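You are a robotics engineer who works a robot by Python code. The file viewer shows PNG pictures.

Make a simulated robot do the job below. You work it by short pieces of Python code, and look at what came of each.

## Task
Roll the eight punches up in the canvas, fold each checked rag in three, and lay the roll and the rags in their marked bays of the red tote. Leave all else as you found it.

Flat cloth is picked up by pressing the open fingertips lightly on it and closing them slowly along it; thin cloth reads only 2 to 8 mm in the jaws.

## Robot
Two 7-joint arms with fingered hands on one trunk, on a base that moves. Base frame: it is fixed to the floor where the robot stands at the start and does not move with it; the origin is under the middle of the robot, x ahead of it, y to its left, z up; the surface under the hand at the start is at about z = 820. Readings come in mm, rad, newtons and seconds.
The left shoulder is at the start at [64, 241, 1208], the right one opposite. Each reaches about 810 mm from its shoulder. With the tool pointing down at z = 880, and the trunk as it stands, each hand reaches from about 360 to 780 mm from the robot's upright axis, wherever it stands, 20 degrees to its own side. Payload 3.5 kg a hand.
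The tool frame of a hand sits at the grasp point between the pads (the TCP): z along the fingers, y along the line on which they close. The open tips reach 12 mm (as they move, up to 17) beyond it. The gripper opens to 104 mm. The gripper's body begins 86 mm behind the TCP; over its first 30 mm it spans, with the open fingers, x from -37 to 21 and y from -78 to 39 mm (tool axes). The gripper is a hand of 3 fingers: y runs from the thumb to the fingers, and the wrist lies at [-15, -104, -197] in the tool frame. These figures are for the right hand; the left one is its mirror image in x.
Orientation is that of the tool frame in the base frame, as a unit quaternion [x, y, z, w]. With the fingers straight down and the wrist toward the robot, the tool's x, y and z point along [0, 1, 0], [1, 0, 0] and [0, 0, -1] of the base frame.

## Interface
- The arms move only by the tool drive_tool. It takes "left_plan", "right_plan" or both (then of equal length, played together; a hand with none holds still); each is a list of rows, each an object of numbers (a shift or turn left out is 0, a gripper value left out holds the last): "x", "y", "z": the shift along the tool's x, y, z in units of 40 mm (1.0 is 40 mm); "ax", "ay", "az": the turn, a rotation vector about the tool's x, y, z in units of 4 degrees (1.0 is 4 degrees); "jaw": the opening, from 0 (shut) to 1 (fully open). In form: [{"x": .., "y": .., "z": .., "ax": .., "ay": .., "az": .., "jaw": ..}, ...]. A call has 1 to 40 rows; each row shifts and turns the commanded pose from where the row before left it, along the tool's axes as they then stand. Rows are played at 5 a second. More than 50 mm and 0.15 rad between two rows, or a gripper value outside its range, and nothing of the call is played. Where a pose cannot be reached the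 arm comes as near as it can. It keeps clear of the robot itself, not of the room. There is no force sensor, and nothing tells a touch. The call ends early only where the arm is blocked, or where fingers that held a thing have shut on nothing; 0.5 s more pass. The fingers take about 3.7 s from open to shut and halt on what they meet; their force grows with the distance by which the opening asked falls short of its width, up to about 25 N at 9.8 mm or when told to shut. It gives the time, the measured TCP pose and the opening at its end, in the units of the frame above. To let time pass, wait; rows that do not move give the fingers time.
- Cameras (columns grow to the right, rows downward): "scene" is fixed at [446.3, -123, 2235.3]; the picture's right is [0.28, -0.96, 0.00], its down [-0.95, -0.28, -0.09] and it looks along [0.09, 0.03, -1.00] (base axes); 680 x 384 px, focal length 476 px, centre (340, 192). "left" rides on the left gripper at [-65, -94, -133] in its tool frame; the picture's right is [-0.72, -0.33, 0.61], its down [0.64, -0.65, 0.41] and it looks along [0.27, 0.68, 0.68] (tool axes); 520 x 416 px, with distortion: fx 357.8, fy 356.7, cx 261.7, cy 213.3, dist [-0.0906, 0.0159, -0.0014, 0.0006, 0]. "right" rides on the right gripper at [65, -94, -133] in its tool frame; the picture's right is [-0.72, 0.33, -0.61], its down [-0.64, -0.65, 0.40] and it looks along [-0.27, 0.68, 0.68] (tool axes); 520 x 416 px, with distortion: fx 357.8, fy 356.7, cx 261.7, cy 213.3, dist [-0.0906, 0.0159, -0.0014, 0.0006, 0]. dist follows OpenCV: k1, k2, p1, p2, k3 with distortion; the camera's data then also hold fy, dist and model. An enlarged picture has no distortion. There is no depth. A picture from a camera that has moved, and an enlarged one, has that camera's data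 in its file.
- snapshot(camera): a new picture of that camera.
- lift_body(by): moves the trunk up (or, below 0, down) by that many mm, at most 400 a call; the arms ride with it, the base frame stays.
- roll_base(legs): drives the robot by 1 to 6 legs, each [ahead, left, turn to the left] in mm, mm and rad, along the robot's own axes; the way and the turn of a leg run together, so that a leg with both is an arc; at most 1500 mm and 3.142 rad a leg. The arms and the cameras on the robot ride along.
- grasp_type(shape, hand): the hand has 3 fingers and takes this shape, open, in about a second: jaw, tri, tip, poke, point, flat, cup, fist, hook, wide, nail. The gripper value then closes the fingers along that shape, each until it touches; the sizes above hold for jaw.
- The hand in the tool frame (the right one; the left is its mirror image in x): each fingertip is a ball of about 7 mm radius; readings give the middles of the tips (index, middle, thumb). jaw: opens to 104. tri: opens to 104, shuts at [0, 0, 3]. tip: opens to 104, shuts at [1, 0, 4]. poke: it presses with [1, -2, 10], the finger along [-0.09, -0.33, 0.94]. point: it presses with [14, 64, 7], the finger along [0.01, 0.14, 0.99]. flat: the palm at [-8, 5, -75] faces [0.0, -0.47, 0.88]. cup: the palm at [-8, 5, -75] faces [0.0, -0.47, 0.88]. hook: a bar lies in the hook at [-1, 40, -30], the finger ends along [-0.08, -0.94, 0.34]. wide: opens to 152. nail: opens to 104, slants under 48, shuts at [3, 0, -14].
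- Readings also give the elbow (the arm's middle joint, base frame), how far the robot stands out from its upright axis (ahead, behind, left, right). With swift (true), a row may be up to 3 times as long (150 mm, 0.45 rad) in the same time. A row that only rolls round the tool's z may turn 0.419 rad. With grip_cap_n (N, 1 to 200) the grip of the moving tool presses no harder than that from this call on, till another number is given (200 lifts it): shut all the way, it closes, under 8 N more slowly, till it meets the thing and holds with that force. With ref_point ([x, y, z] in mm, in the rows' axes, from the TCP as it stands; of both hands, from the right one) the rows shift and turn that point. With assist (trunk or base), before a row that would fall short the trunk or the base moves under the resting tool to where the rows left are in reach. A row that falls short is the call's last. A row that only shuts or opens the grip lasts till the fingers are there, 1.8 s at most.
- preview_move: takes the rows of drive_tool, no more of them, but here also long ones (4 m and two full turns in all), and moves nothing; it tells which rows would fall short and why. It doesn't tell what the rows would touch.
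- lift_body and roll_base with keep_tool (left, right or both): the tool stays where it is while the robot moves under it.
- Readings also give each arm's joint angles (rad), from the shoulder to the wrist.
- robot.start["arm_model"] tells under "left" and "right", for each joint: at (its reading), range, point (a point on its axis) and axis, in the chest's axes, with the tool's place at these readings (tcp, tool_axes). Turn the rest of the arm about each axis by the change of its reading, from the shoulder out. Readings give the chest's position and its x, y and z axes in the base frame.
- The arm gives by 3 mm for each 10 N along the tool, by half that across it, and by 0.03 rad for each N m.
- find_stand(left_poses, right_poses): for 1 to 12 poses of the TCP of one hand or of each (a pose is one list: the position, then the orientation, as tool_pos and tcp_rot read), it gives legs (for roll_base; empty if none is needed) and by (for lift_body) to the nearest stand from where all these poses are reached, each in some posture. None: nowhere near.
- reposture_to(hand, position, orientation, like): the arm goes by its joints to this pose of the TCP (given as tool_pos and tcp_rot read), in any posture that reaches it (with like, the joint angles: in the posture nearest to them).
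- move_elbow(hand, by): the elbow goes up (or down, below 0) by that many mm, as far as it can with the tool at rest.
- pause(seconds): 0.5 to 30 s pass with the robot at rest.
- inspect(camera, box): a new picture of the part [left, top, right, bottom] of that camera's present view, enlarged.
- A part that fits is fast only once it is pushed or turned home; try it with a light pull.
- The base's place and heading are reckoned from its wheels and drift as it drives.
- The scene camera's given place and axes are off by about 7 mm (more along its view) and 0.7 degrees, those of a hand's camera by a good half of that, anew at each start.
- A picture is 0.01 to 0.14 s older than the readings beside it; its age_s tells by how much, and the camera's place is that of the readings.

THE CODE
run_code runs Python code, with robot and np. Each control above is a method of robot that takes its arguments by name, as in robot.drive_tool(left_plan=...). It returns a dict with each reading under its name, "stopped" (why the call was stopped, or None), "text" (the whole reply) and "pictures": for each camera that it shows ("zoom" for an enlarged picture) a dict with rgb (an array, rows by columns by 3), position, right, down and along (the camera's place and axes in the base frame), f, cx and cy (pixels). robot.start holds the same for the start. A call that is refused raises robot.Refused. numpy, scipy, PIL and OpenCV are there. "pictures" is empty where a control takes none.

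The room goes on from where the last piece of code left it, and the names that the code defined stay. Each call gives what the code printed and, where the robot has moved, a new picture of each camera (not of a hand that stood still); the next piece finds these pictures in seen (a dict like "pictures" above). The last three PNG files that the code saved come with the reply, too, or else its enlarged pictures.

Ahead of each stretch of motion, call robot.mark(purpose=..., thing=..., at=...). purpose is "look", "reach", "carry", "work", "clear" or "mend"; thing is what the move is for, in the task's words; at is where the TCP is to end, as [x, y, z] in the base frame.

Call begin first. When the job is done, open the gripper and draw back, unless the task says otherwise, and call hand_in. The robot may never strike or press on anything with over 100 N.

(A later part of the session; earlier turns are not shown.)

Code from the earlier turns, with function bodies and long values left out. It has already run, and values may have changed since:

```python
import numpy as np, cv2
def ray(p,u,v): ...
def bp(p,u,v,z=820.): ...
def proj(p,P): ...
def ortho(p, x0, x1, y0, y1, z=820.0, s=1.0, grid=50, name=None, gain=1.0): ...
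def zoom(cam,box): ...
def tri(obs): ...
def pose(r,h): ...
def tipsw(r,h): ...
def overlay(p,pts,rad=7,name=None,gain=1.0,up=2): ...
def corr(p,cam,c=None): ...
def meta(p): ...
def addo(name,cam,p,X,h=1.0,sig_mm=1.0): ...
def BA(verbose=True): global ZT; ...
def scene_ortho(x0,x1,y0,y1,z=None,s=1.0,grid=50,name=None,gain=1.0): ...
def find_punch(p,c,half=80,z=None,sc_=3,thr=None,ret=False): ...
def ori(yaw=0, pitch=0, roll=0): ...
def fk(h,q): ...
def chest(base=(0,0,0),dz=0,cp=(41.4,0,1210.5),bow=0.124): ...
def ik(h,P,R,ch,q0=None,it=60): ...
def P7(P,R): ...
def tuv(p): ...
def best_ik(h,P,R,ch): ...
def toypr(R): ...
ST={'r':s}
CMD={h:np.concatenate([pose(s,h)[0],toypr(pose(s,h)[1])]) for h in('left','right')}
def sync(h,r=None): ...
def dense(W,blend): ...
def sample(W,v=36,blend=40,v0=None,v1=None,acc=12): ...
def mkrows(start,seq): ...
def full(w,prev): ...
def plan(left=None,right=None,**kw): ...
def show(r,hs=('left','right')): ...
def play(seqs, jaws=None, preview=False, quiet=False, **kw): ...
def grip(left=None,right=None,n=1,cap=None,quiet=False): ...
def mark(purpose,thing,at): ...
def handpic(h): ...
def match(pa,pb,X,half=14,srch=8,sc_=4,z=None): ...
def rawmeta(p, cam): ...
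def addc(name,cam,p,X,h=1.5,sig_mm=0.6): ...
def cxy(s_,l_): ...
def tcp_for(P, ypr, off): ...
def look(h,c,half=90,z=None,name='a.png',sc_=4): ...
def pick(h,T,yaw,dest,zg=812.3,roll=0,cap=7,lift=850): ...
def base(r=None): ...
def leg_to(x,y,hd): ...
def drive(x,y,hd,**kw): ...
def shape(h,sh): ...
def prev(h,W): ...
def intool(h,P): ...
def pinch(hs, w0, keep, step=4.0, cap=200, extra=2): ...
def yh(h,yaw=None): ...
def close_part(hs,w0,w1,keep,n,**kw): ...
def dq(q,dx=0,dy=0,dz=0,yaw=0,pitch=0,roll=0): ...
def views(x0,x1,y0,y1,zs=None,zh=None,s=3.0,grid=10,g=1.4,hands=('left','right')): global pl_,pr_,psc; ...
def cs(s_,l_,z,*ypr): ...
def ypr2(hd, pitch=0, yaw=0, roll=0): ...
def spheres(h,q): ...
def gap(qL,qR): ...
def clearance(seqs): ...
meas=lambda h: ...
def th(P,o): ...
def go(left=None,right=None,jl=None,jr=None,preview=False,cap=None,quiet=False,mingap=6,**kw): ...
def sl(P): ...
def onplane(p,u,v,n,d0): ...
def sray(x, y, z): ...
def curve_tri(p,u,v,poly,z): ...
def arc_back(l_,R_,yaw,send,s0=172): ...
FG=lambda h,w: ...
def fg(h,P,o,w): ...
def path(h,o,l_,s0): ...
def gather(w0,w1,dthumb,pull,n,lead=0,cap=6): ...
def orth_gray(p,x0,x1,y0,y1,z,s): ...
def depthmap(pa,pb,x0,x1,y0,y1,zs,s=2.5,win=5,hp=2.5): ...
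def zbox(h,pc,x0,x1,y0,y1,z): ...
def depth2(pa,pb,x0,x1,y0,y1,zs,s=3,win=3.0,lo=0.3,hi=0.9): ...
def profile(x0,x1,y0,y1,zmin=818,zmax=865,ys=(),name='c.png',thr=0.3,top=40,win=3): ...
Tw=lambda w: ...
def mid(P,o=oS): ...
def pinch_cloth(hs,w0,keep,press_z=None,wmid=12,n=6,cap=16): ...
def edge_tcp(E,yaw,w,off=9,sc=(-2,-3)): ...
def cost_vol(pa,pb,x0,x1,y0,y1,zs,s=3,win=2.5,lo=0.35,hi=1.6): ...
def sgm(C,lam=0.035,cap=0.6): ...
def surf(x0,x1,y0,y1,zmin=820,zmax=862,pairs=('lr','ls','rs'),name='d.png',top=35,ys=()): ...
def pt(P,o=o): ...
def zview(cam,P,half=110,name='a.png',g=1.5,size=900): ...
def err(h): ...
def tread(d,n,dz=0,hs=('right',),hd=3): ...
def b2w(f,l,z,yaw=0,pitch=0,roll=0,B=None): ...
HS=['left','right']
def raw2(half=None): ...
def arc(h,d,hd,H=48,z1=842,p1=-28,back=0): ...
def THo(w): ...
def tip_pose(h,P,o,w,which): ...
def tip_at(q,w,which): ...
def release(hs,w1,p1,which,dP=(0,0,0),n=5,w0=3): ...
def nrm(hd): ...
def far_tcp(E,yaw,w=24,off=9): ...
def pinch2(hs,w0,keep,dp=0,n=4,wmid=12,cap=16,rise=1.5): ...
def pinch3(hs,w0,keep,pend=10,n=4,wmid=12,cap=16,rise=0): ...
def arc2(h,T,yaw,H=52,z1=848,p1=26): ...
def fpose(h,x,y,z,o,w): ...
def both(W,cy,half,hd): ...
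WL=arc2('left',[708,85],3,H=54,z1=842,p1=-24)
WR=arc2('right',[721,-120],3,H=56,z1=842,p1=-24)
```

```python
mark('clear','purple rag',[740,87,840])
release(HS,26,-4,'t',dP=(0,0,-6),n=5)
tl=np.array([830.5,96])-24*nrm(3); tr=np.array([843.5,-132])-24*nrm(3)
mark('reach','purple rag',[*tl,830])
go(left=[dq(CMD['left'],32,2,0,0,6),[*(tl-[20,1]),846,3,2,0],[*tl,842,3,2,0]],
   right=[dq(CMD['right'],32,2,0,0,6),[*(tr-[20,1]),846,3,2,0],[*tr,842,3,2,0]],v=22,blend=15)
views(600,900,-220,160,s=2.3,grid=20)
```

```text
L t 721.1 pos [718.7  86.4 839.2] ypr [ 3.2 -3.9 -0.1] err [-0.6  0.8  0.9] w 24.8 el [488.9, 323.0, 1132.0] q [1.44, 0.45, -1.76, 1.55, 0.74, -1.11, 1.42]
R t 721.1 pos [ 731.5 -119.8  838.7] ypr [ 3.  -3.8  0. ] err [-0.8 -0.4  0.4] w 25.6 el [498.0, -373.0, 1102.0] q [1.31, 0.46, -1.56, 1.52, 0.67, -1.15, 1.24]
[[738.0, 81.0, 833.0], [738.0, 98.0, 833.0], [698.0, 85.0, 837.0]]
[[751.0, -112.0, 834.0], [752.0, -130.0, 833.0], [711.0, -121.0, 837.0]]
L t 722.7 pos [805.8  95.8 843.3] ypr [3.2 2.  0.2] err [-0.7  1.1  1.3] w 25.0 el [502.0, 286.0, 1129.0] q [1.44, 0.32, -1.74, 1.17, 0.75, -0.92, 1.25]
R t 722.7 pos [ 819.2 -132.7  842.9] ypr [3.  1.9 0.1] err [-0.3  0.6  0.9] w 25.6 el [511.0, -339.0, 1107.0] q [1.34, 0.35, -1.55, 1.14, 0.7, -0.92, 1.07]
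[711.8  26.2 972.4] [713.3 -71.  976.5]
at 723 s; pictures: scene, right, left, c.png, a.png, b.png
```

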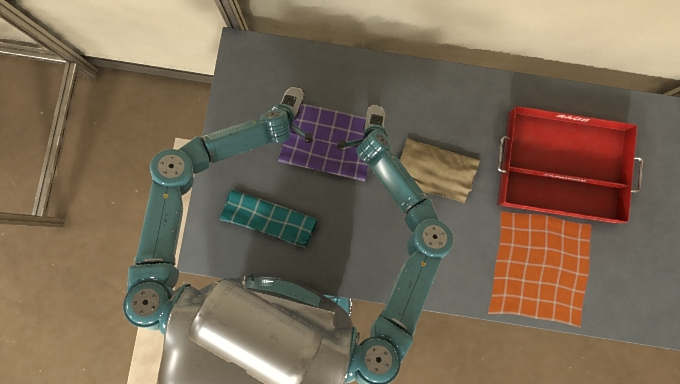

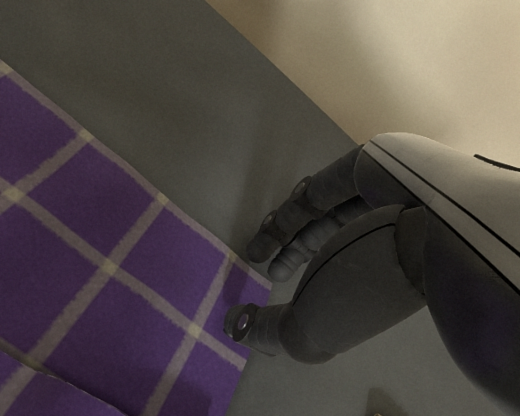

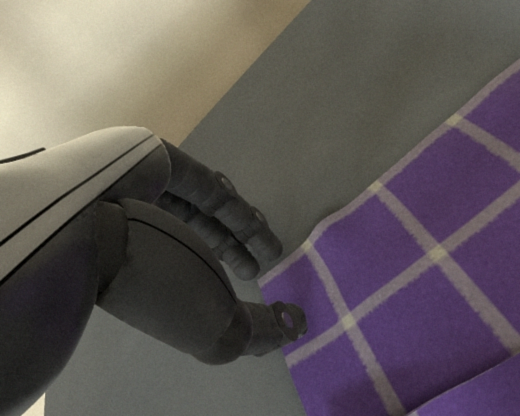

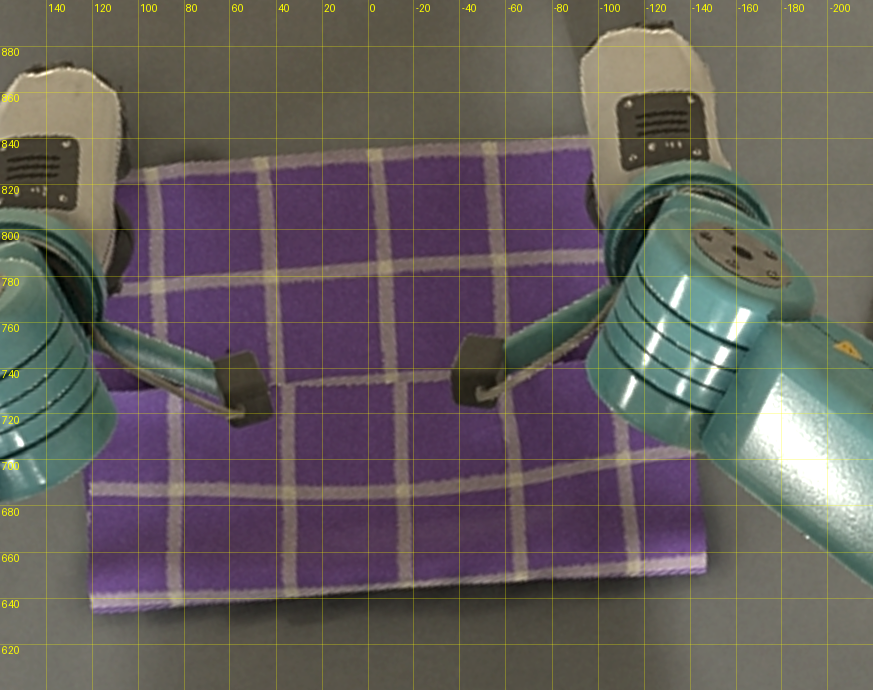

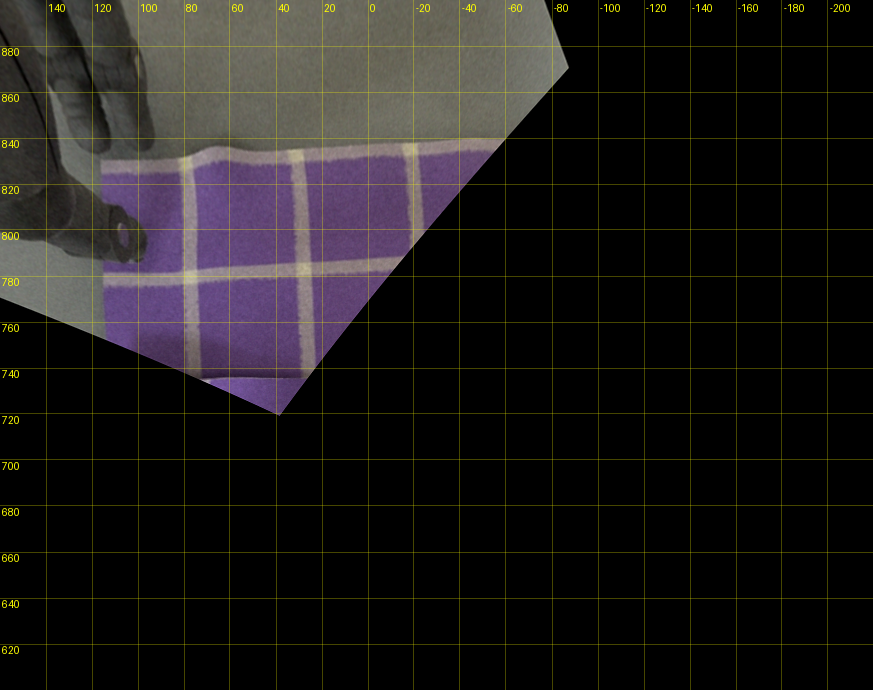

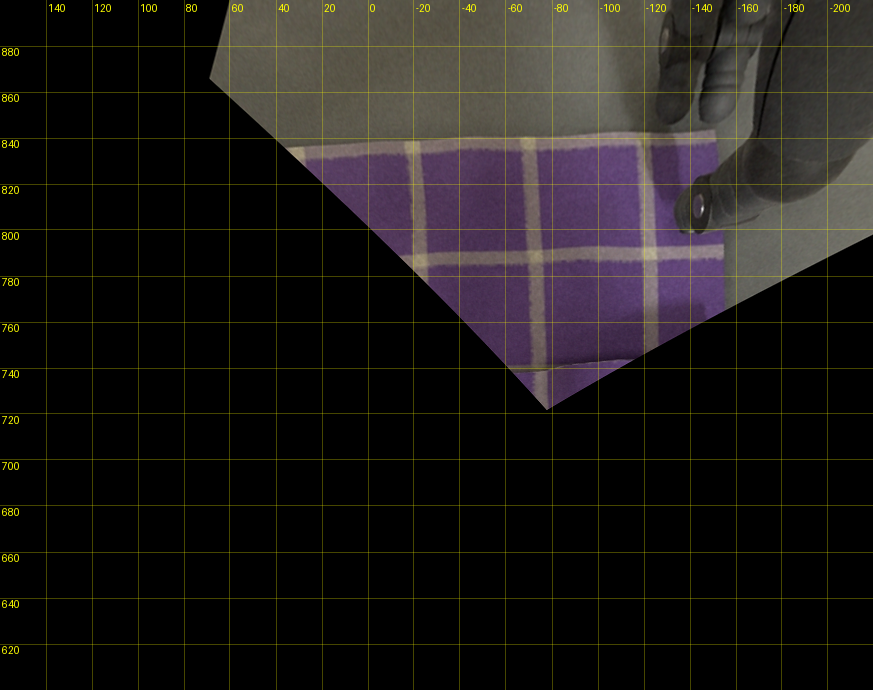

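```python
mark('work','purple rag',[680,88,848])
go(left=[[*tl,829.3,3,2,0]],right=[[*tr,829.3,3,2,0]],v=15,quiet=True)
for h in HS: print(np.round(tipsw(ST['r'],h),1).tolist(),np.round(err(h),1))
pinch3(HS,26,-0.4,pend=6,n=4,rise=0)
raw2()
views(600,900,-220,160,s=2.3,grid=20,hands=())
```

```text
[[825.4, 89.8, 829.7], [825.1, 106.6, 829.7], [785.8, 94.4, 830.8]] [-1.   0.4  4.2]
[[838.7, -125.3, 831.4], [840.1, -143.0, 830.2], [798.5, -134.9, 829.9]] [-0.3  0.6  4.4]
mid [829.7 829.8 832.2] [-0.7  0.1  2.2]
mid [829.2 829.  831.8] [-0.4  0.   1.4]
L t 726.1 pos [802.8  94.7 831.7] ypr [3.1 6.  0.2] err [-0.9  0.1  2.4] w 8.4 el [498.0, 290.0, 1121.0] q [1.41, 0.33, -1.78, 1.22, 0.61, -0.9, 1.39]
R t 726.1 pos [ 816.5 -133.2  831.6] ypr [2.7 6.  0.2] err [-0.2  0.2  2.3] w 3.4 el [505.0, -346.0, 1095.0] q [1.29, 0.37, -1.56, 1.19, 0.56, -0.89, 1.18]
[[-7.4, 9.5, 2.5], [10.6, 7.8, 2.1], [0.1, -3.6, -0.1]] [830.2 830.5 831.4]
[[6.1, 6.3, 2.7], [-10.8, 4.5, 1.8], [-1.0, -0.9, -0.3]] [829.6 830.2 831.8]
left [np.float64(181.0302591229824), np.float64(211.86265337308186), np.float64(361.0302591229824), np.float64(355.86265337308186)] (417, 520, 3) 1.3461538461538463
right [np.float64(168.02773134439656), np.float64(212.04850244039153), np.float64(348.02773134439656), np.float64(356.04850244039153)] (417, 520, 3) 1.3461538461538463
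[700.   24.8 953.6] [701.9 -71.8 958. ]
at 726 s; pictures: scene, right, left, a.png, b.png, c.png
```

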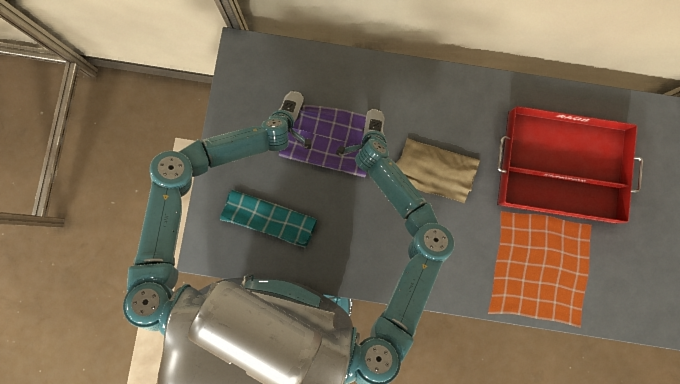

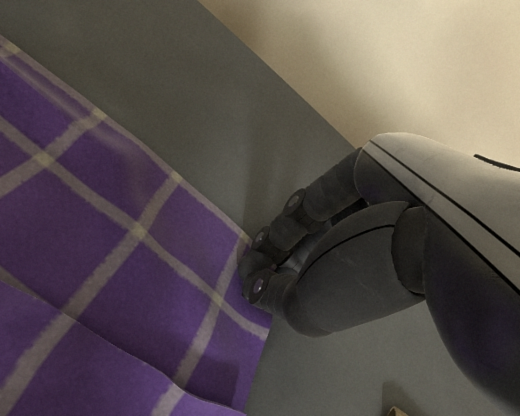

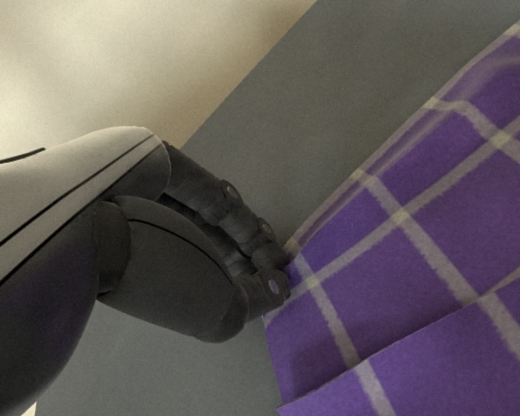

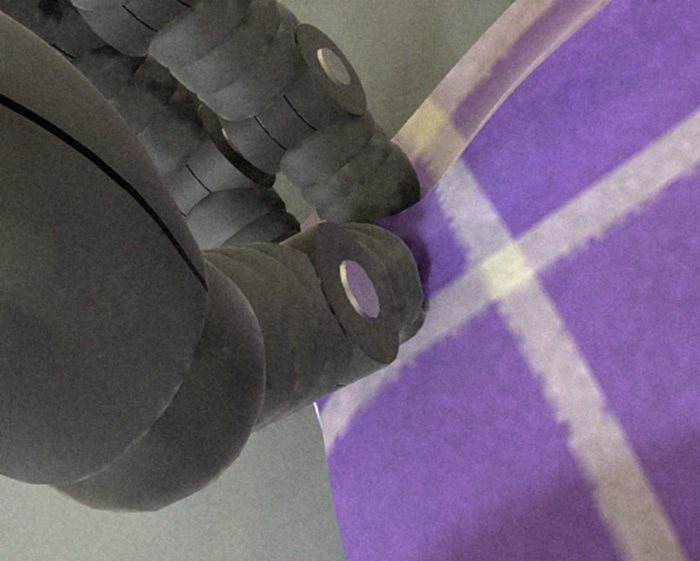

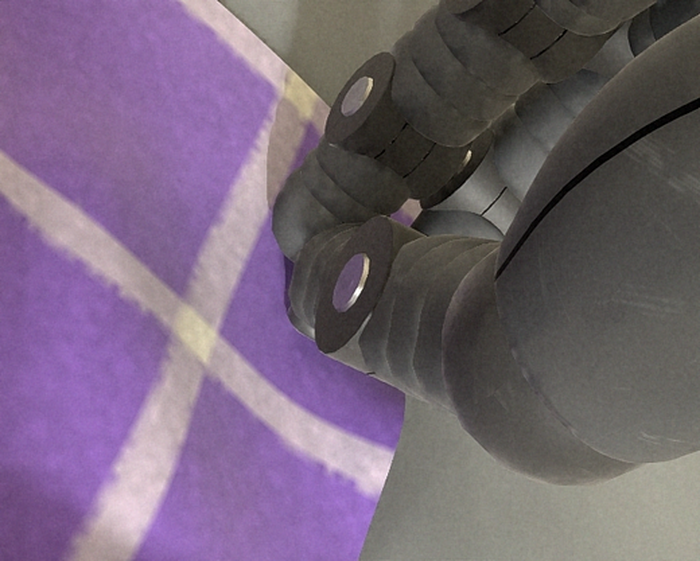

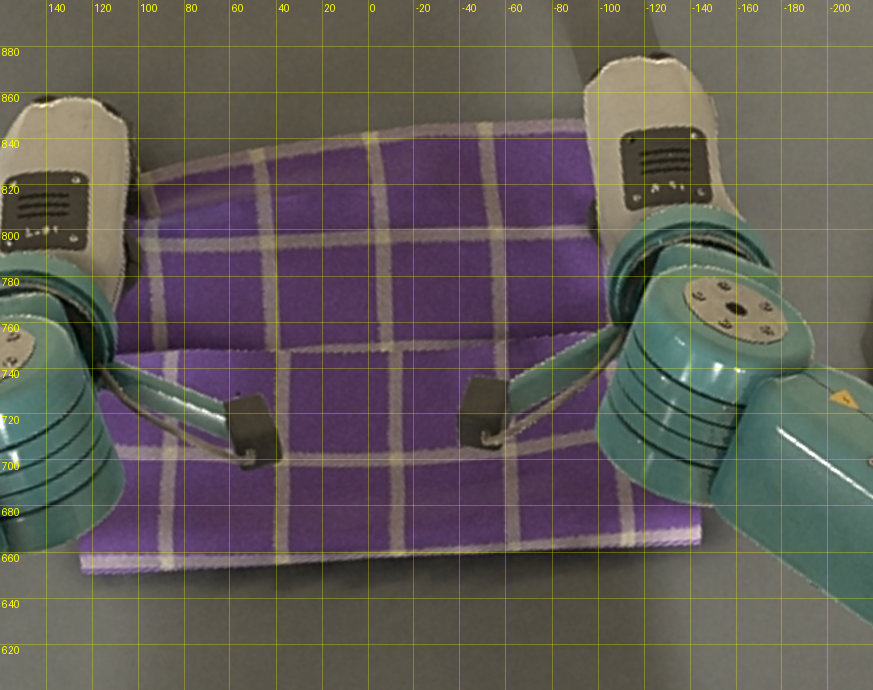

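```python
WL=arc2('left',[698,90],2.7,H=40,z1=848,p1=30); WR=arc2('right',[703,-138],2.7,H=50,z1=848,p1=30)
mark('work','purple rag',WL[-1])
go(left=WL,right=WR,v=20)
views(600,900,-220,160,s=2.3,grid=20,hands=())
```

```text
L t 727.6 pos [747.8  92.9 870.9] ypr [ 3.1 19.5  0.1] err [49.8  2.9 22.9] w 7.6 el [479.0, 339.0, 1120.0] q [1.4, 0.51, -1.81, 1.72, 0.18, -1.19, 1.72]
R t 727.6 pos [ 757.1 -135.5  880.4] ypr [ 2.6 20.   0.1] err [54.1  2.5 32.4] w 0.0 el [478.0, -407.0, 1090.0] q [1.24, 0.59, -1.57, 1.75, 0.13, -1.16, 1.51]
STOPPED: stopped in row 5 (right hand): the held thing left the tool; the commanded pose is now the measured one | time_s: 727.6
left_tool_pos: [747.8, 92.9, 870.9]
left_tcp_rot: [0.678, 0.716, 0.124, 0.116]
left_gripper_width: 7.6
left_shape: jaw
left_fingertips: [[-6.0, 8.8, 2.5], [9.5, 6.6, 2.5], [0.1, -3.6, -0.1]]
left_joint angles: [1.396, 0.506, -1.808, 1.717, 0.18, -1.192, 1.723]
left_elbow: [479.0, 339.0, 1120.0]
right_tool_pos: [757.1, -135.5, 880.4]
right_tcp_rot: [0.68, 0.712, 0.126, 0.119]
right_gr
Traceback (most recent call last):
  File "code257", line 3, in <module>
    go(left=WL,right=WR,v=20)
    ~~^^^^^^^^^^^^^^^^^^^^^^^
  File "code63", line 13, in go
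    return play(seqs,jaws,False,quiet,**({} if cap is None else dict(grip_cap_n=cap)))
  File "code12", line 64, in play
    raise RuntimeError('stopped: '+str(r['stopped']))
RuntimeError: stopped: stopped in row 5 (right hand): the held thing left the tool; the commanded pose is now the measured one
at 728 s; pictures: scene, right, left
```

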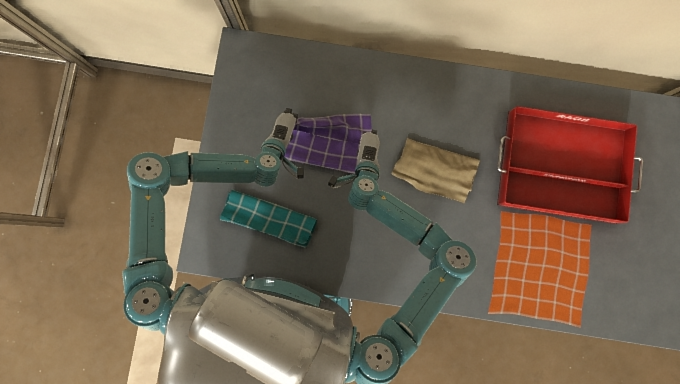

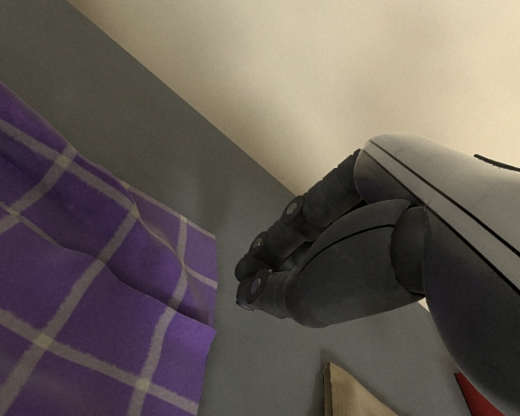

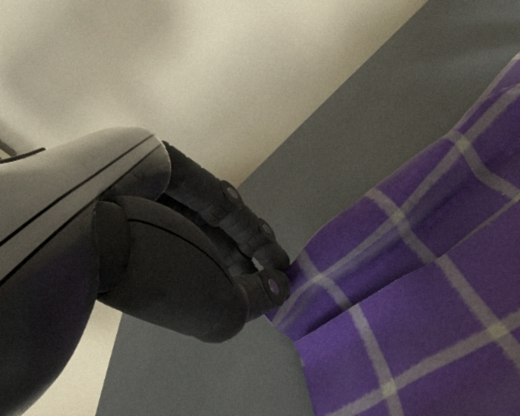

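```python
for h in HS: sync(h)
mark('mend','purple rag',[828,-133,845])
go(left=[[775,94,866,3,12,0],[801,95,838,3,5,0]],right=[[795,-134,876,3,10,0],[826,-133,846,3,0,0]],jr=30,v=26)
views(640,920,-220,160,s=2.3,grid=20,hands=('right',))
```

```text
L t 730.2 pos [800.7  94.8 838.2] ypr [3.1 5.3 0.1] err [-0.3 -0.2  0.2] w 7.6 el [499.0, 293.0, 1127.0] q [1.44, 0.34, -1.78, 1.25, 0.64, -0.92, 1.38]
R t 730.2 pos [ 826.7 -133.6  845.7] ypr [3.1 0.2 0.2] err [ 0.7 -0.6 -0.3] w 27.2 el [514.0, -330.0, 1108.0] q [1.34, 0.32, -1.52, 1.07, 0.77, -0.92, 0.98]
[699.7  24.8 961.6] [725.1 -72.2 982.8]
at 730 s; pictures: scene, right, left, c.png, b.png
```

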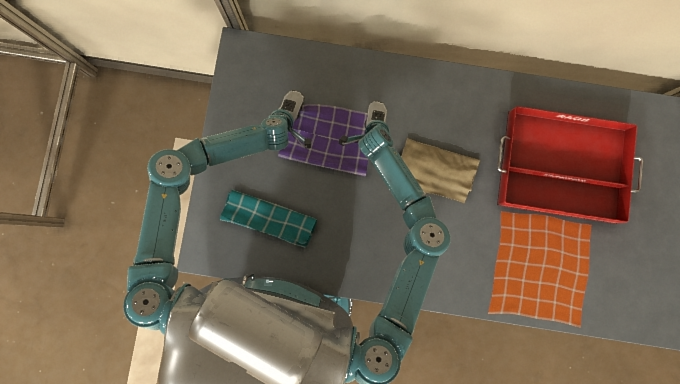

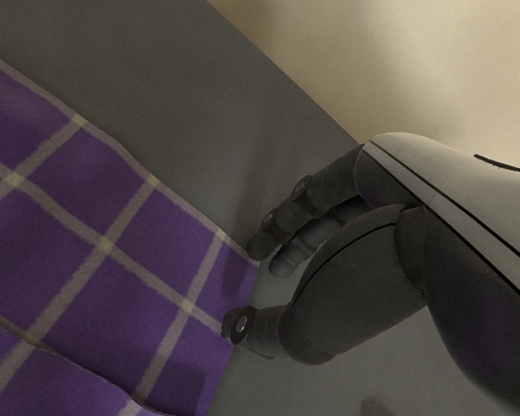

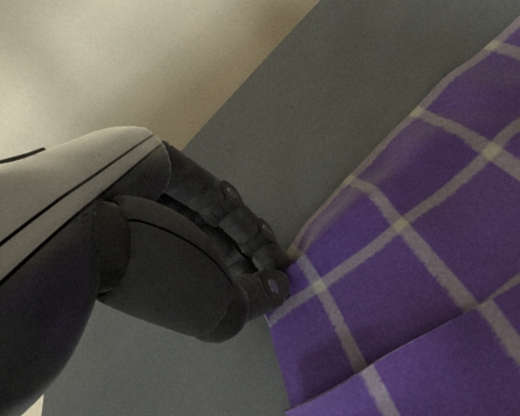

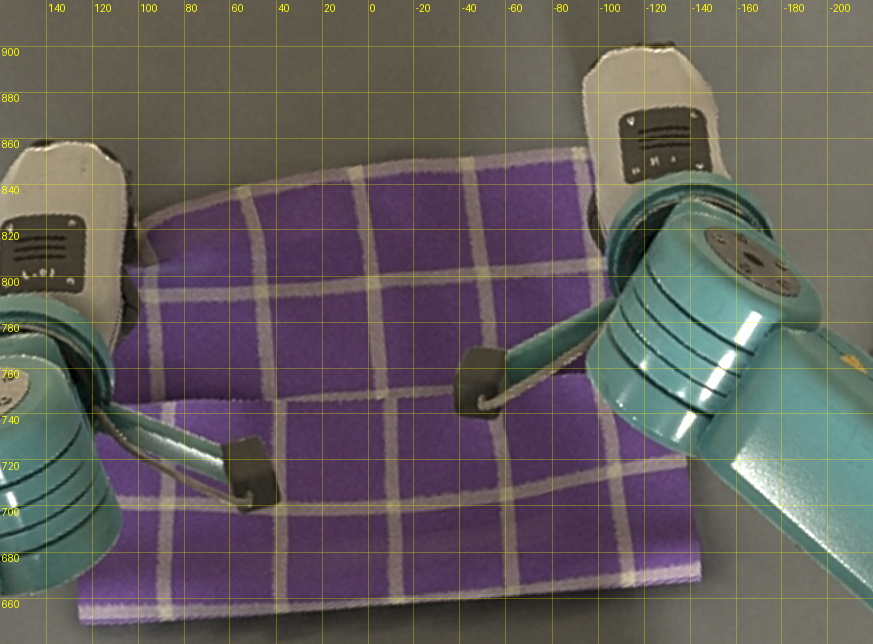

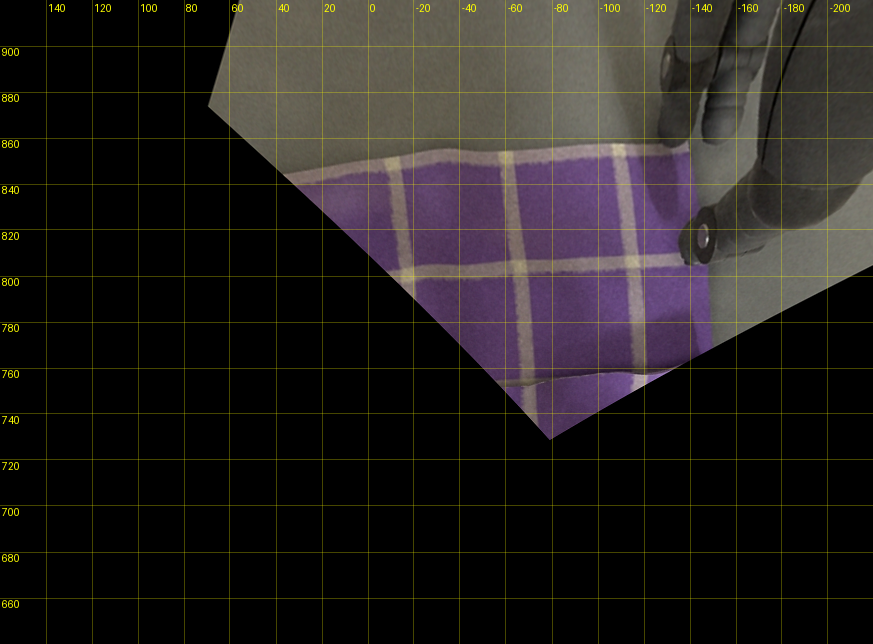

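```python
def pleat(hs,w0,keep=-0.4,pend=5,n=5,cap=16):
    seqs={};jaws={}
    for h in hs:
        S=[]
        for k in range(1,n+1):
            q=CMD[h].copy(); q[:2]+=yh(h)*keep*(w0-12)/2*k/n; q[4]+=0.6*pend*(k/n)**2; S.append(q)
        seqs[h]=np.array(S); jaws[h]={k:w0+(12-w0)*(k+1)/n for k in range(n)}
    play(seqs,jaws,quiet=True,grip_cap_n=cap)
    for h in hs: print('mid',np.round(tipsw(ST['r'],h)[:,2],1),np.round(err(h),1))
    play({h:np.array([dq(CMD[h],0,0,0,0,0.4*pend*k) for k in(0.5,1,1)]) for h in hs},{h:{0:0} for h in hs},grip_cap_n=cap)
go(right=[[830,-123,840,4,-0.5,0],[830.5,-121,829.8,4,-0.5,0]],v=15,blend=8,quiet=True)
T=tipsw(ST['r'],'right'); print(np.round(T,1).tolist(),np.round(err('right'),1))
if T[:2,2].max()<830.8:
    pleat(['right'],30)
    raw2(); views(640,920,-220,160,s=2.3,grid=20,hands=())
```

```text
[[852.4, -114.2, 829.2], [854.9, -131.6, 830.2], [808.4, -123.8, 830.8]] [ 1.1 -0.7  3.7]
mid [829.8 829.6 831. ] [ 1.2 -0.7  1.7]
R t 733.7 pos [ 827.3 -121.4  831.9] ypr [4.2 4.8 0.1] err [ 0.4 -0.1  2.1] w 9.6 el [511.0, -327.0, 1099.0] q [1.31, 0.31, -1.56, 1.09, 0.63, -0.86, 1.1]
left [np.float64(181.09619219070368), np.float64(211.621340530719), np.float64(361.0961921907037), np.float64(355.621340530719)] (417, 520, 3) 1.3461538461538463
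right [np.float64(167.83999646628763), np.float64(212.21102322365192), np.float64(347.83999646628763), np.float64(356.2110232236519)] (417, 520, 3) 1.3461538461538463
[699.4  24.8 961.8] [713.9 -62.4 960.5]
at 734 s; pictures: scene, right, a.png, b.png, c.png
```

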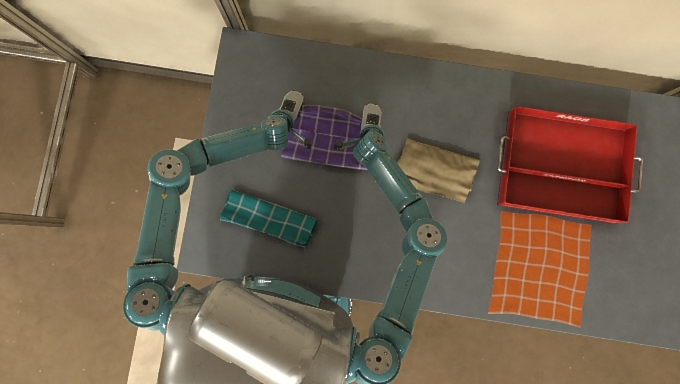

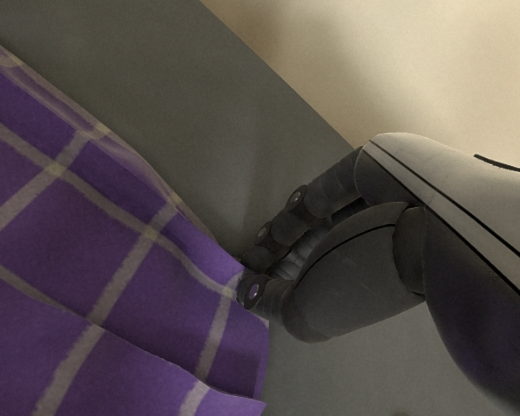

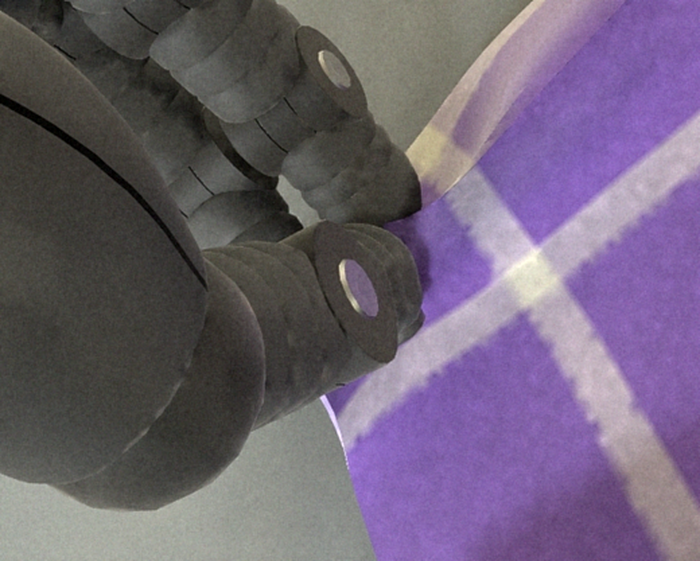

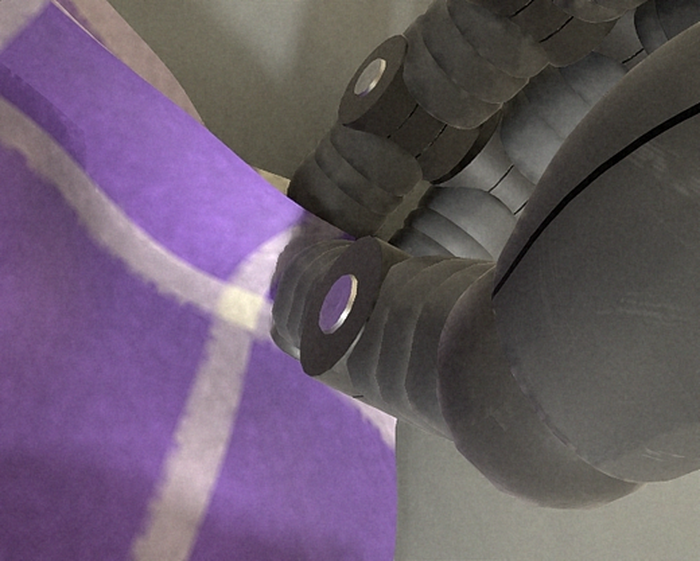

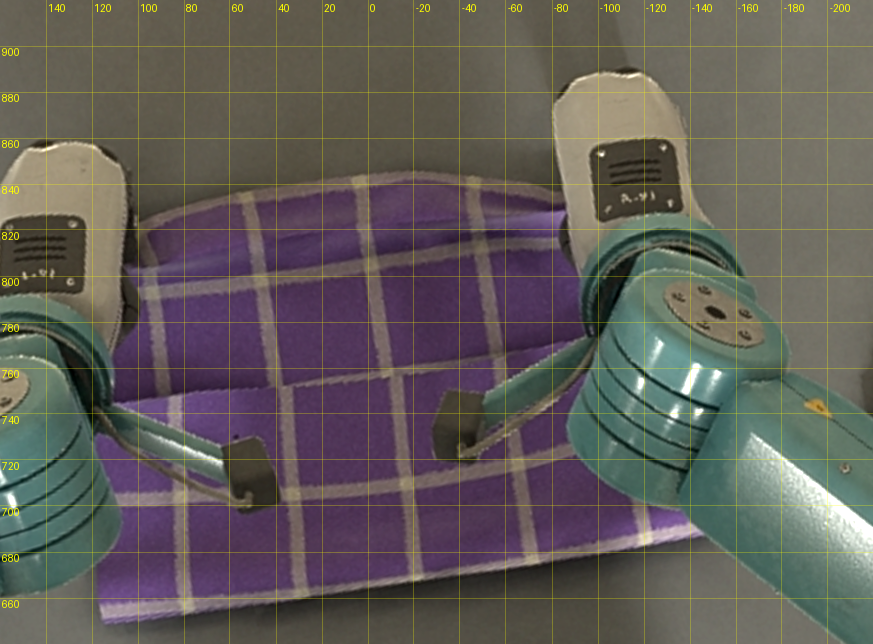

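```python
WL=arc2('left',[700,87],8,H=40,z1=848,p1=30); WR=arc2('right',[731,-135],8,H=40,z1=848,p1=30)
mark('work','purple rag',WL[-1])
go(left=WL,right=WR,v=20)
views(600,860,-220,160,s=2.3,grid=20,zs=832,zh=836)
```

```text
L t 736.3 pos [699.3  86.8 848.1] ypr [ 7.9 30.2 -0.1] err [-0.7 -0.2  0.1] w 7.6 el [469.0, 327.0, 1083.0] q [1.27, 0.46, -1.91, 1.83, -0.14, -1.49, 1.95]
R t 736.3 pos [ 731.  -135.3  847.8] ypr [ 7.7 30.   0.4] err [ 0.  -0.3 -0.2] w 7.6 el [447.0, -423.0, 1055.0] q [1.06, 0.64, -1.6, 1.8, -0.28, -1.08, 1.67]
[562.    3.4 915.3] [570.4 -89.9 918.1]
at 736 s; pictures: scene, right, left, c.png, a.png, b.png
```

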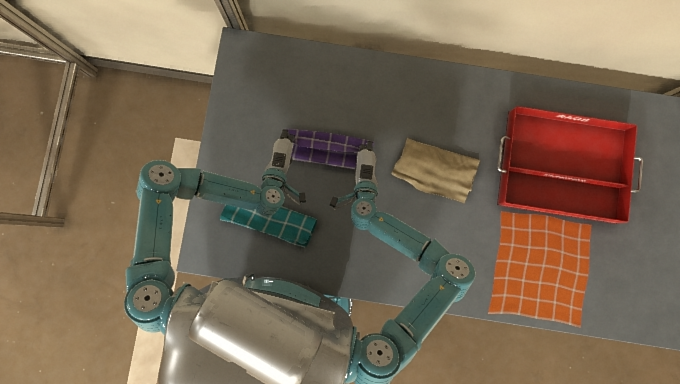

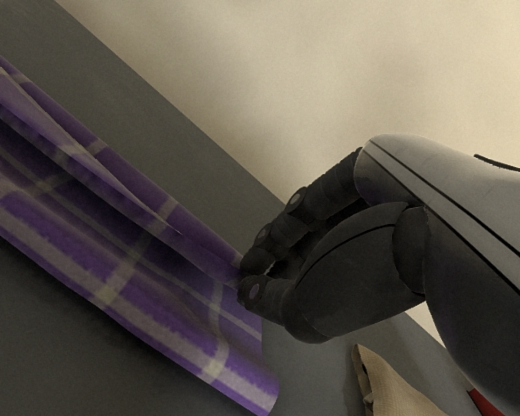

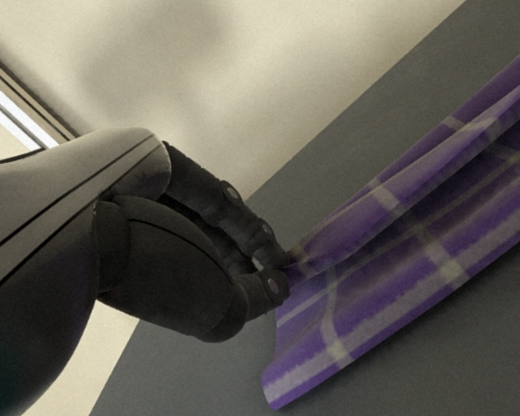

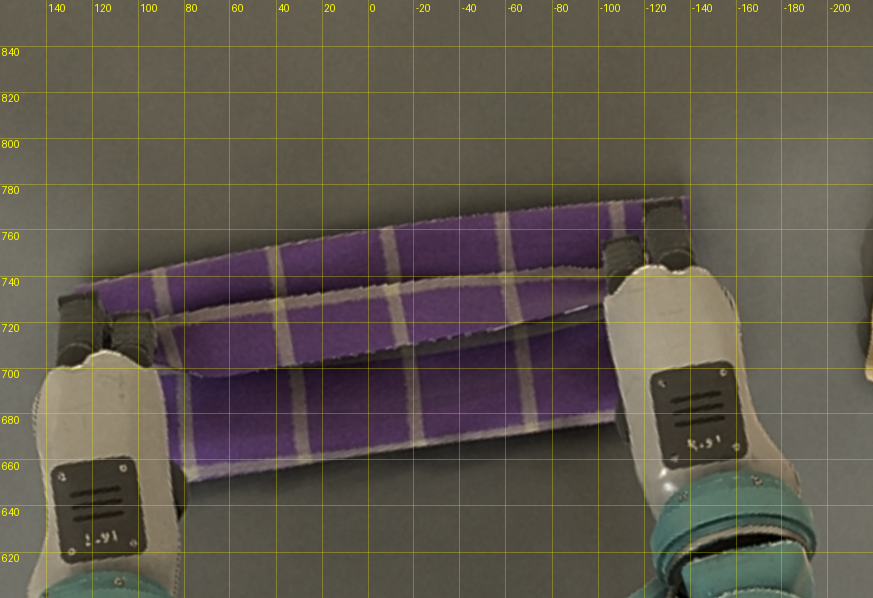

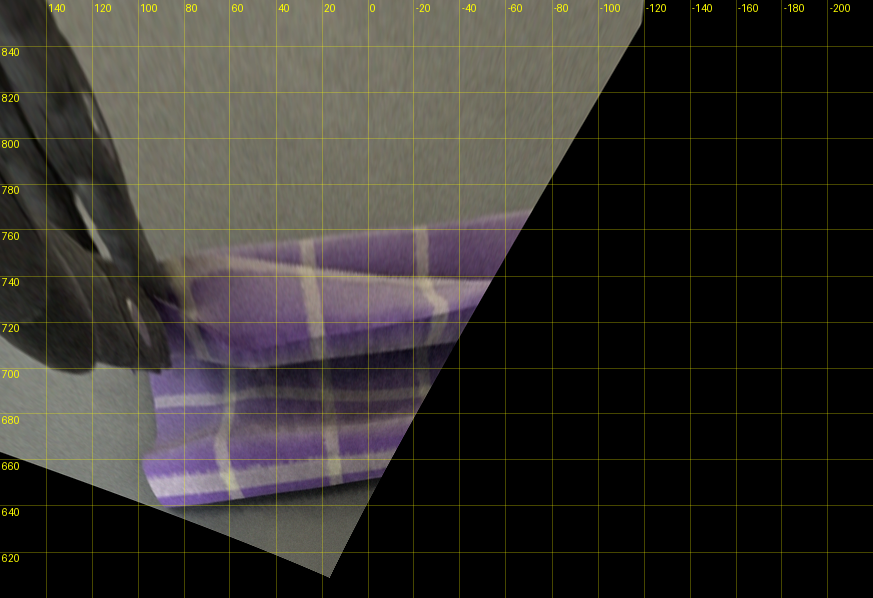

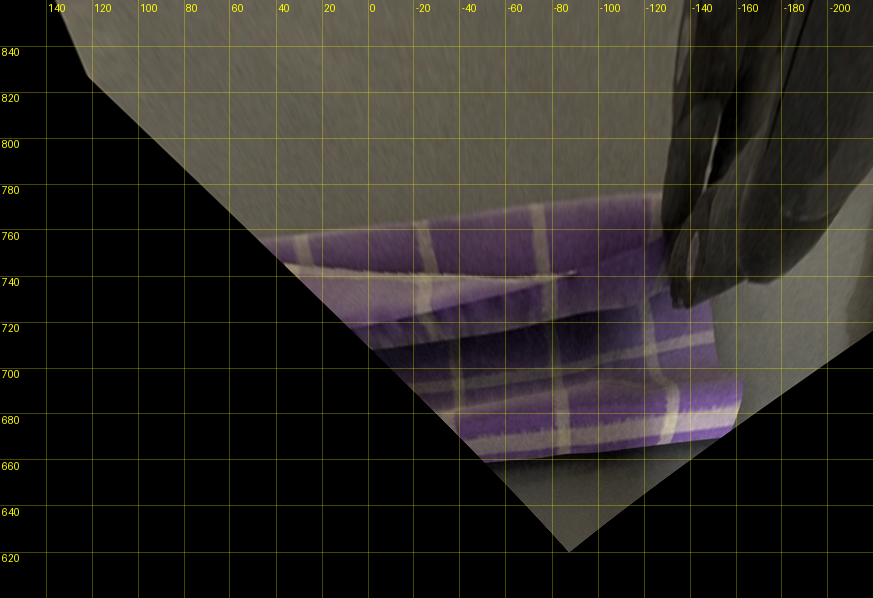

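```python
def stroke_release(hs,steps,hd):
    # steps: (back, z of finger ball, pitch, opening)
    seqs={};jaws={}
    for h in hs:
        q=CMD[h]; P0_=tip_at(q,4,'f'); S=[]
        for b,z,p,w in steps:
            S.append(tip_pose(h,[*(P0_[:2]-nrm(hd)*b),z],(q[3],p,0),max(w,4),'f'))
        seqs[h]=np.array(S); jaws[h]={k:s[3] for k,s in enumerate(steps) if s[3]>0}
    r=play(seqs,jaws)
    for h in hs: print(np.round(tipsw(r,h),0).tolist())
print(tip_at(CMD['left'],4,'f'))
steps=[(1,845,23,0),(2,843,15,0),(3,841,8,0),(4,839,1,8),(6,837,-5,15),(10,835.5,-10,22),(16,835,-14,29),(24,835,-16,36),(32,836,-16,40),(40,839,-16,40),(48,844,-16,40),(54,851,-14,40),(57,860,-10,40)]
mark('work','purple rag',dq(CMD['left'],-70,-10,20))
stroke_release(HS,steps,8)
views(600,860,-220,160,s=2.3,grid=20,zs=832,zh=834)
```

```text
[709.5  88.3 849.5]
L t 739.6 pos [626.4  76.9 867.9] ypr [ 7.9 -9.8 -0.1] err [-0.9  0.1 -0.2] w 39.0 el [480.0, 346.0, 1136.0] q [1.44, 0.53, -1.71, 1.92, 0.79, -1.4, 1.61]
R t 739.6 pos [ 658.7 -145.8  868.2] ypr [  7.9 -10.   -0. ] err [ 0.4 -0.6  0.1] w 38.4 el [483.0, -423.0, 1128.0] q [1.38, 0.65, -1.6, 1.86, 0.82, -1.25, 1.23]
[[653.0, 74.0, 859.0], [651.0, 91.0, 859.0], [599.0, 72.0, 870.0]]
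[[683.0, -136.0, 860.0], [686.0, -153.0, 860.0], [631.0, -151.0, 870.0]]
[ 566.6    4.2 1014.6] [ 577.8  -89.  1020.2]
at 740 s; pictures: scene, right, left, c.png, a.png, b.png
```

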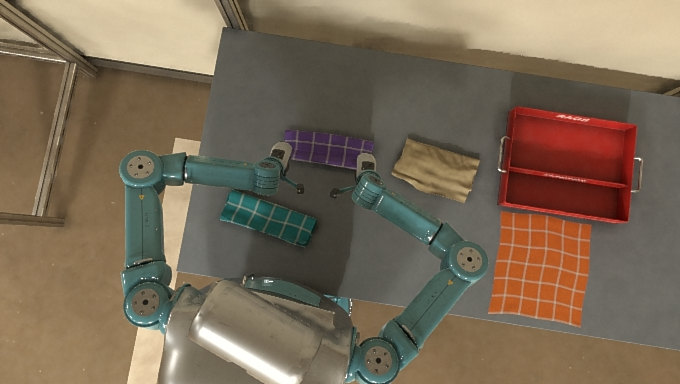

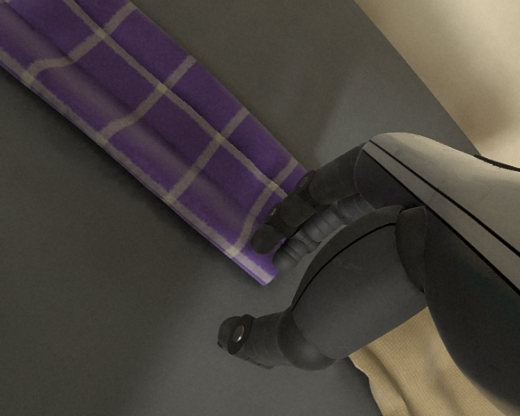

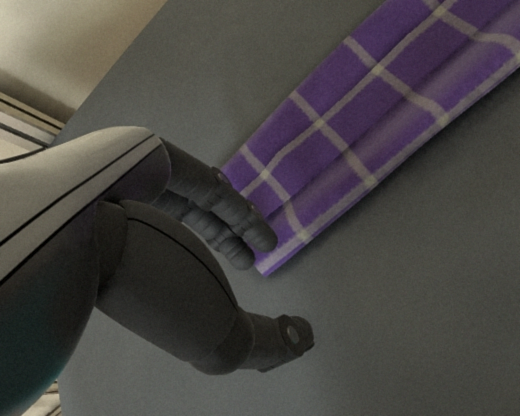

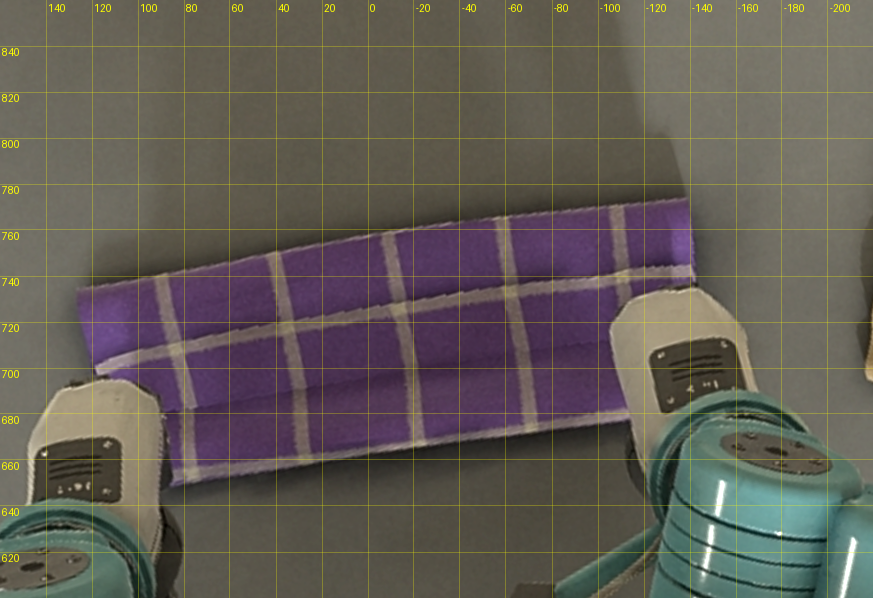

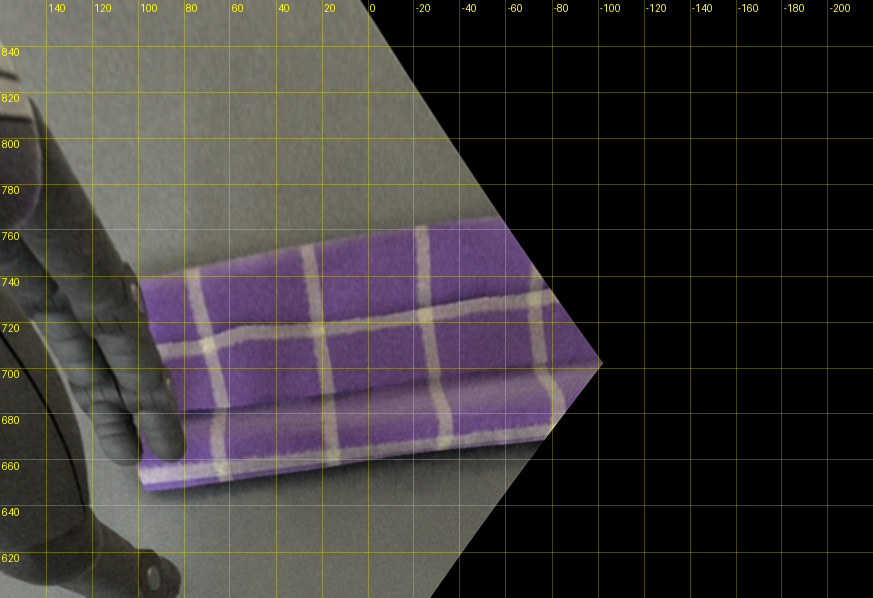

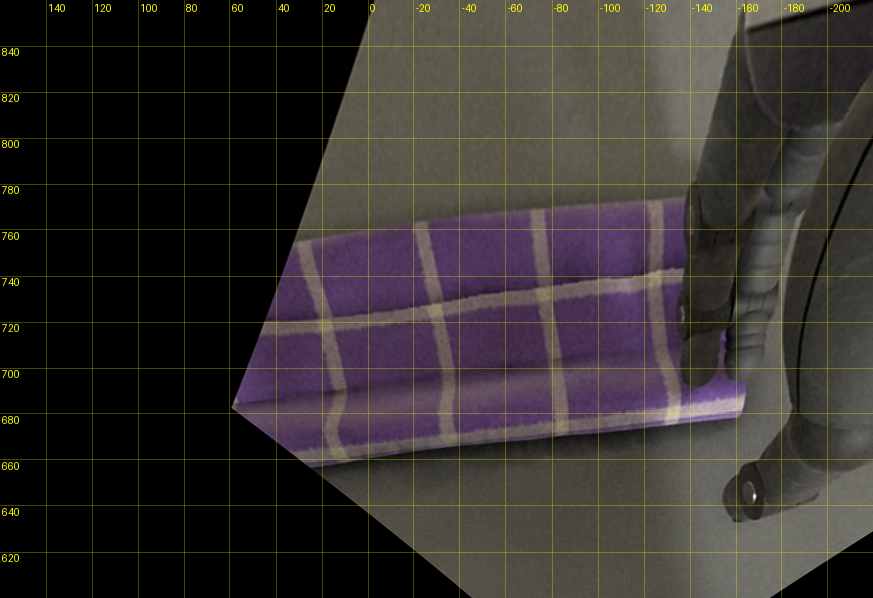

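```python
I,_=scene_ortho(630,800,-180,150,z=832,s=3,grid=1000,name='c.png',gain=1.7)
zview('left',[710,20,832],130,'a.png',g=1.8); zview('right',[730,-80,832],130,'b.png',g=2.0);
```

```text
left [np.float64(196.90902203046267), np.float64(25.419727205673354), np.float64(456.90902203046267), np.float64(233.41972720567335)] (417, 520, 3) 1.7307692307692308
right [np.float64(89.45466538327366), np.float64(40.43249415189845), np.float64(349.45466538327366), np.float64(248.43249415189845)] (417, 520, 3) 1.7307692307692308
at 740 s; pictures: c.png, a.png, b.png
```

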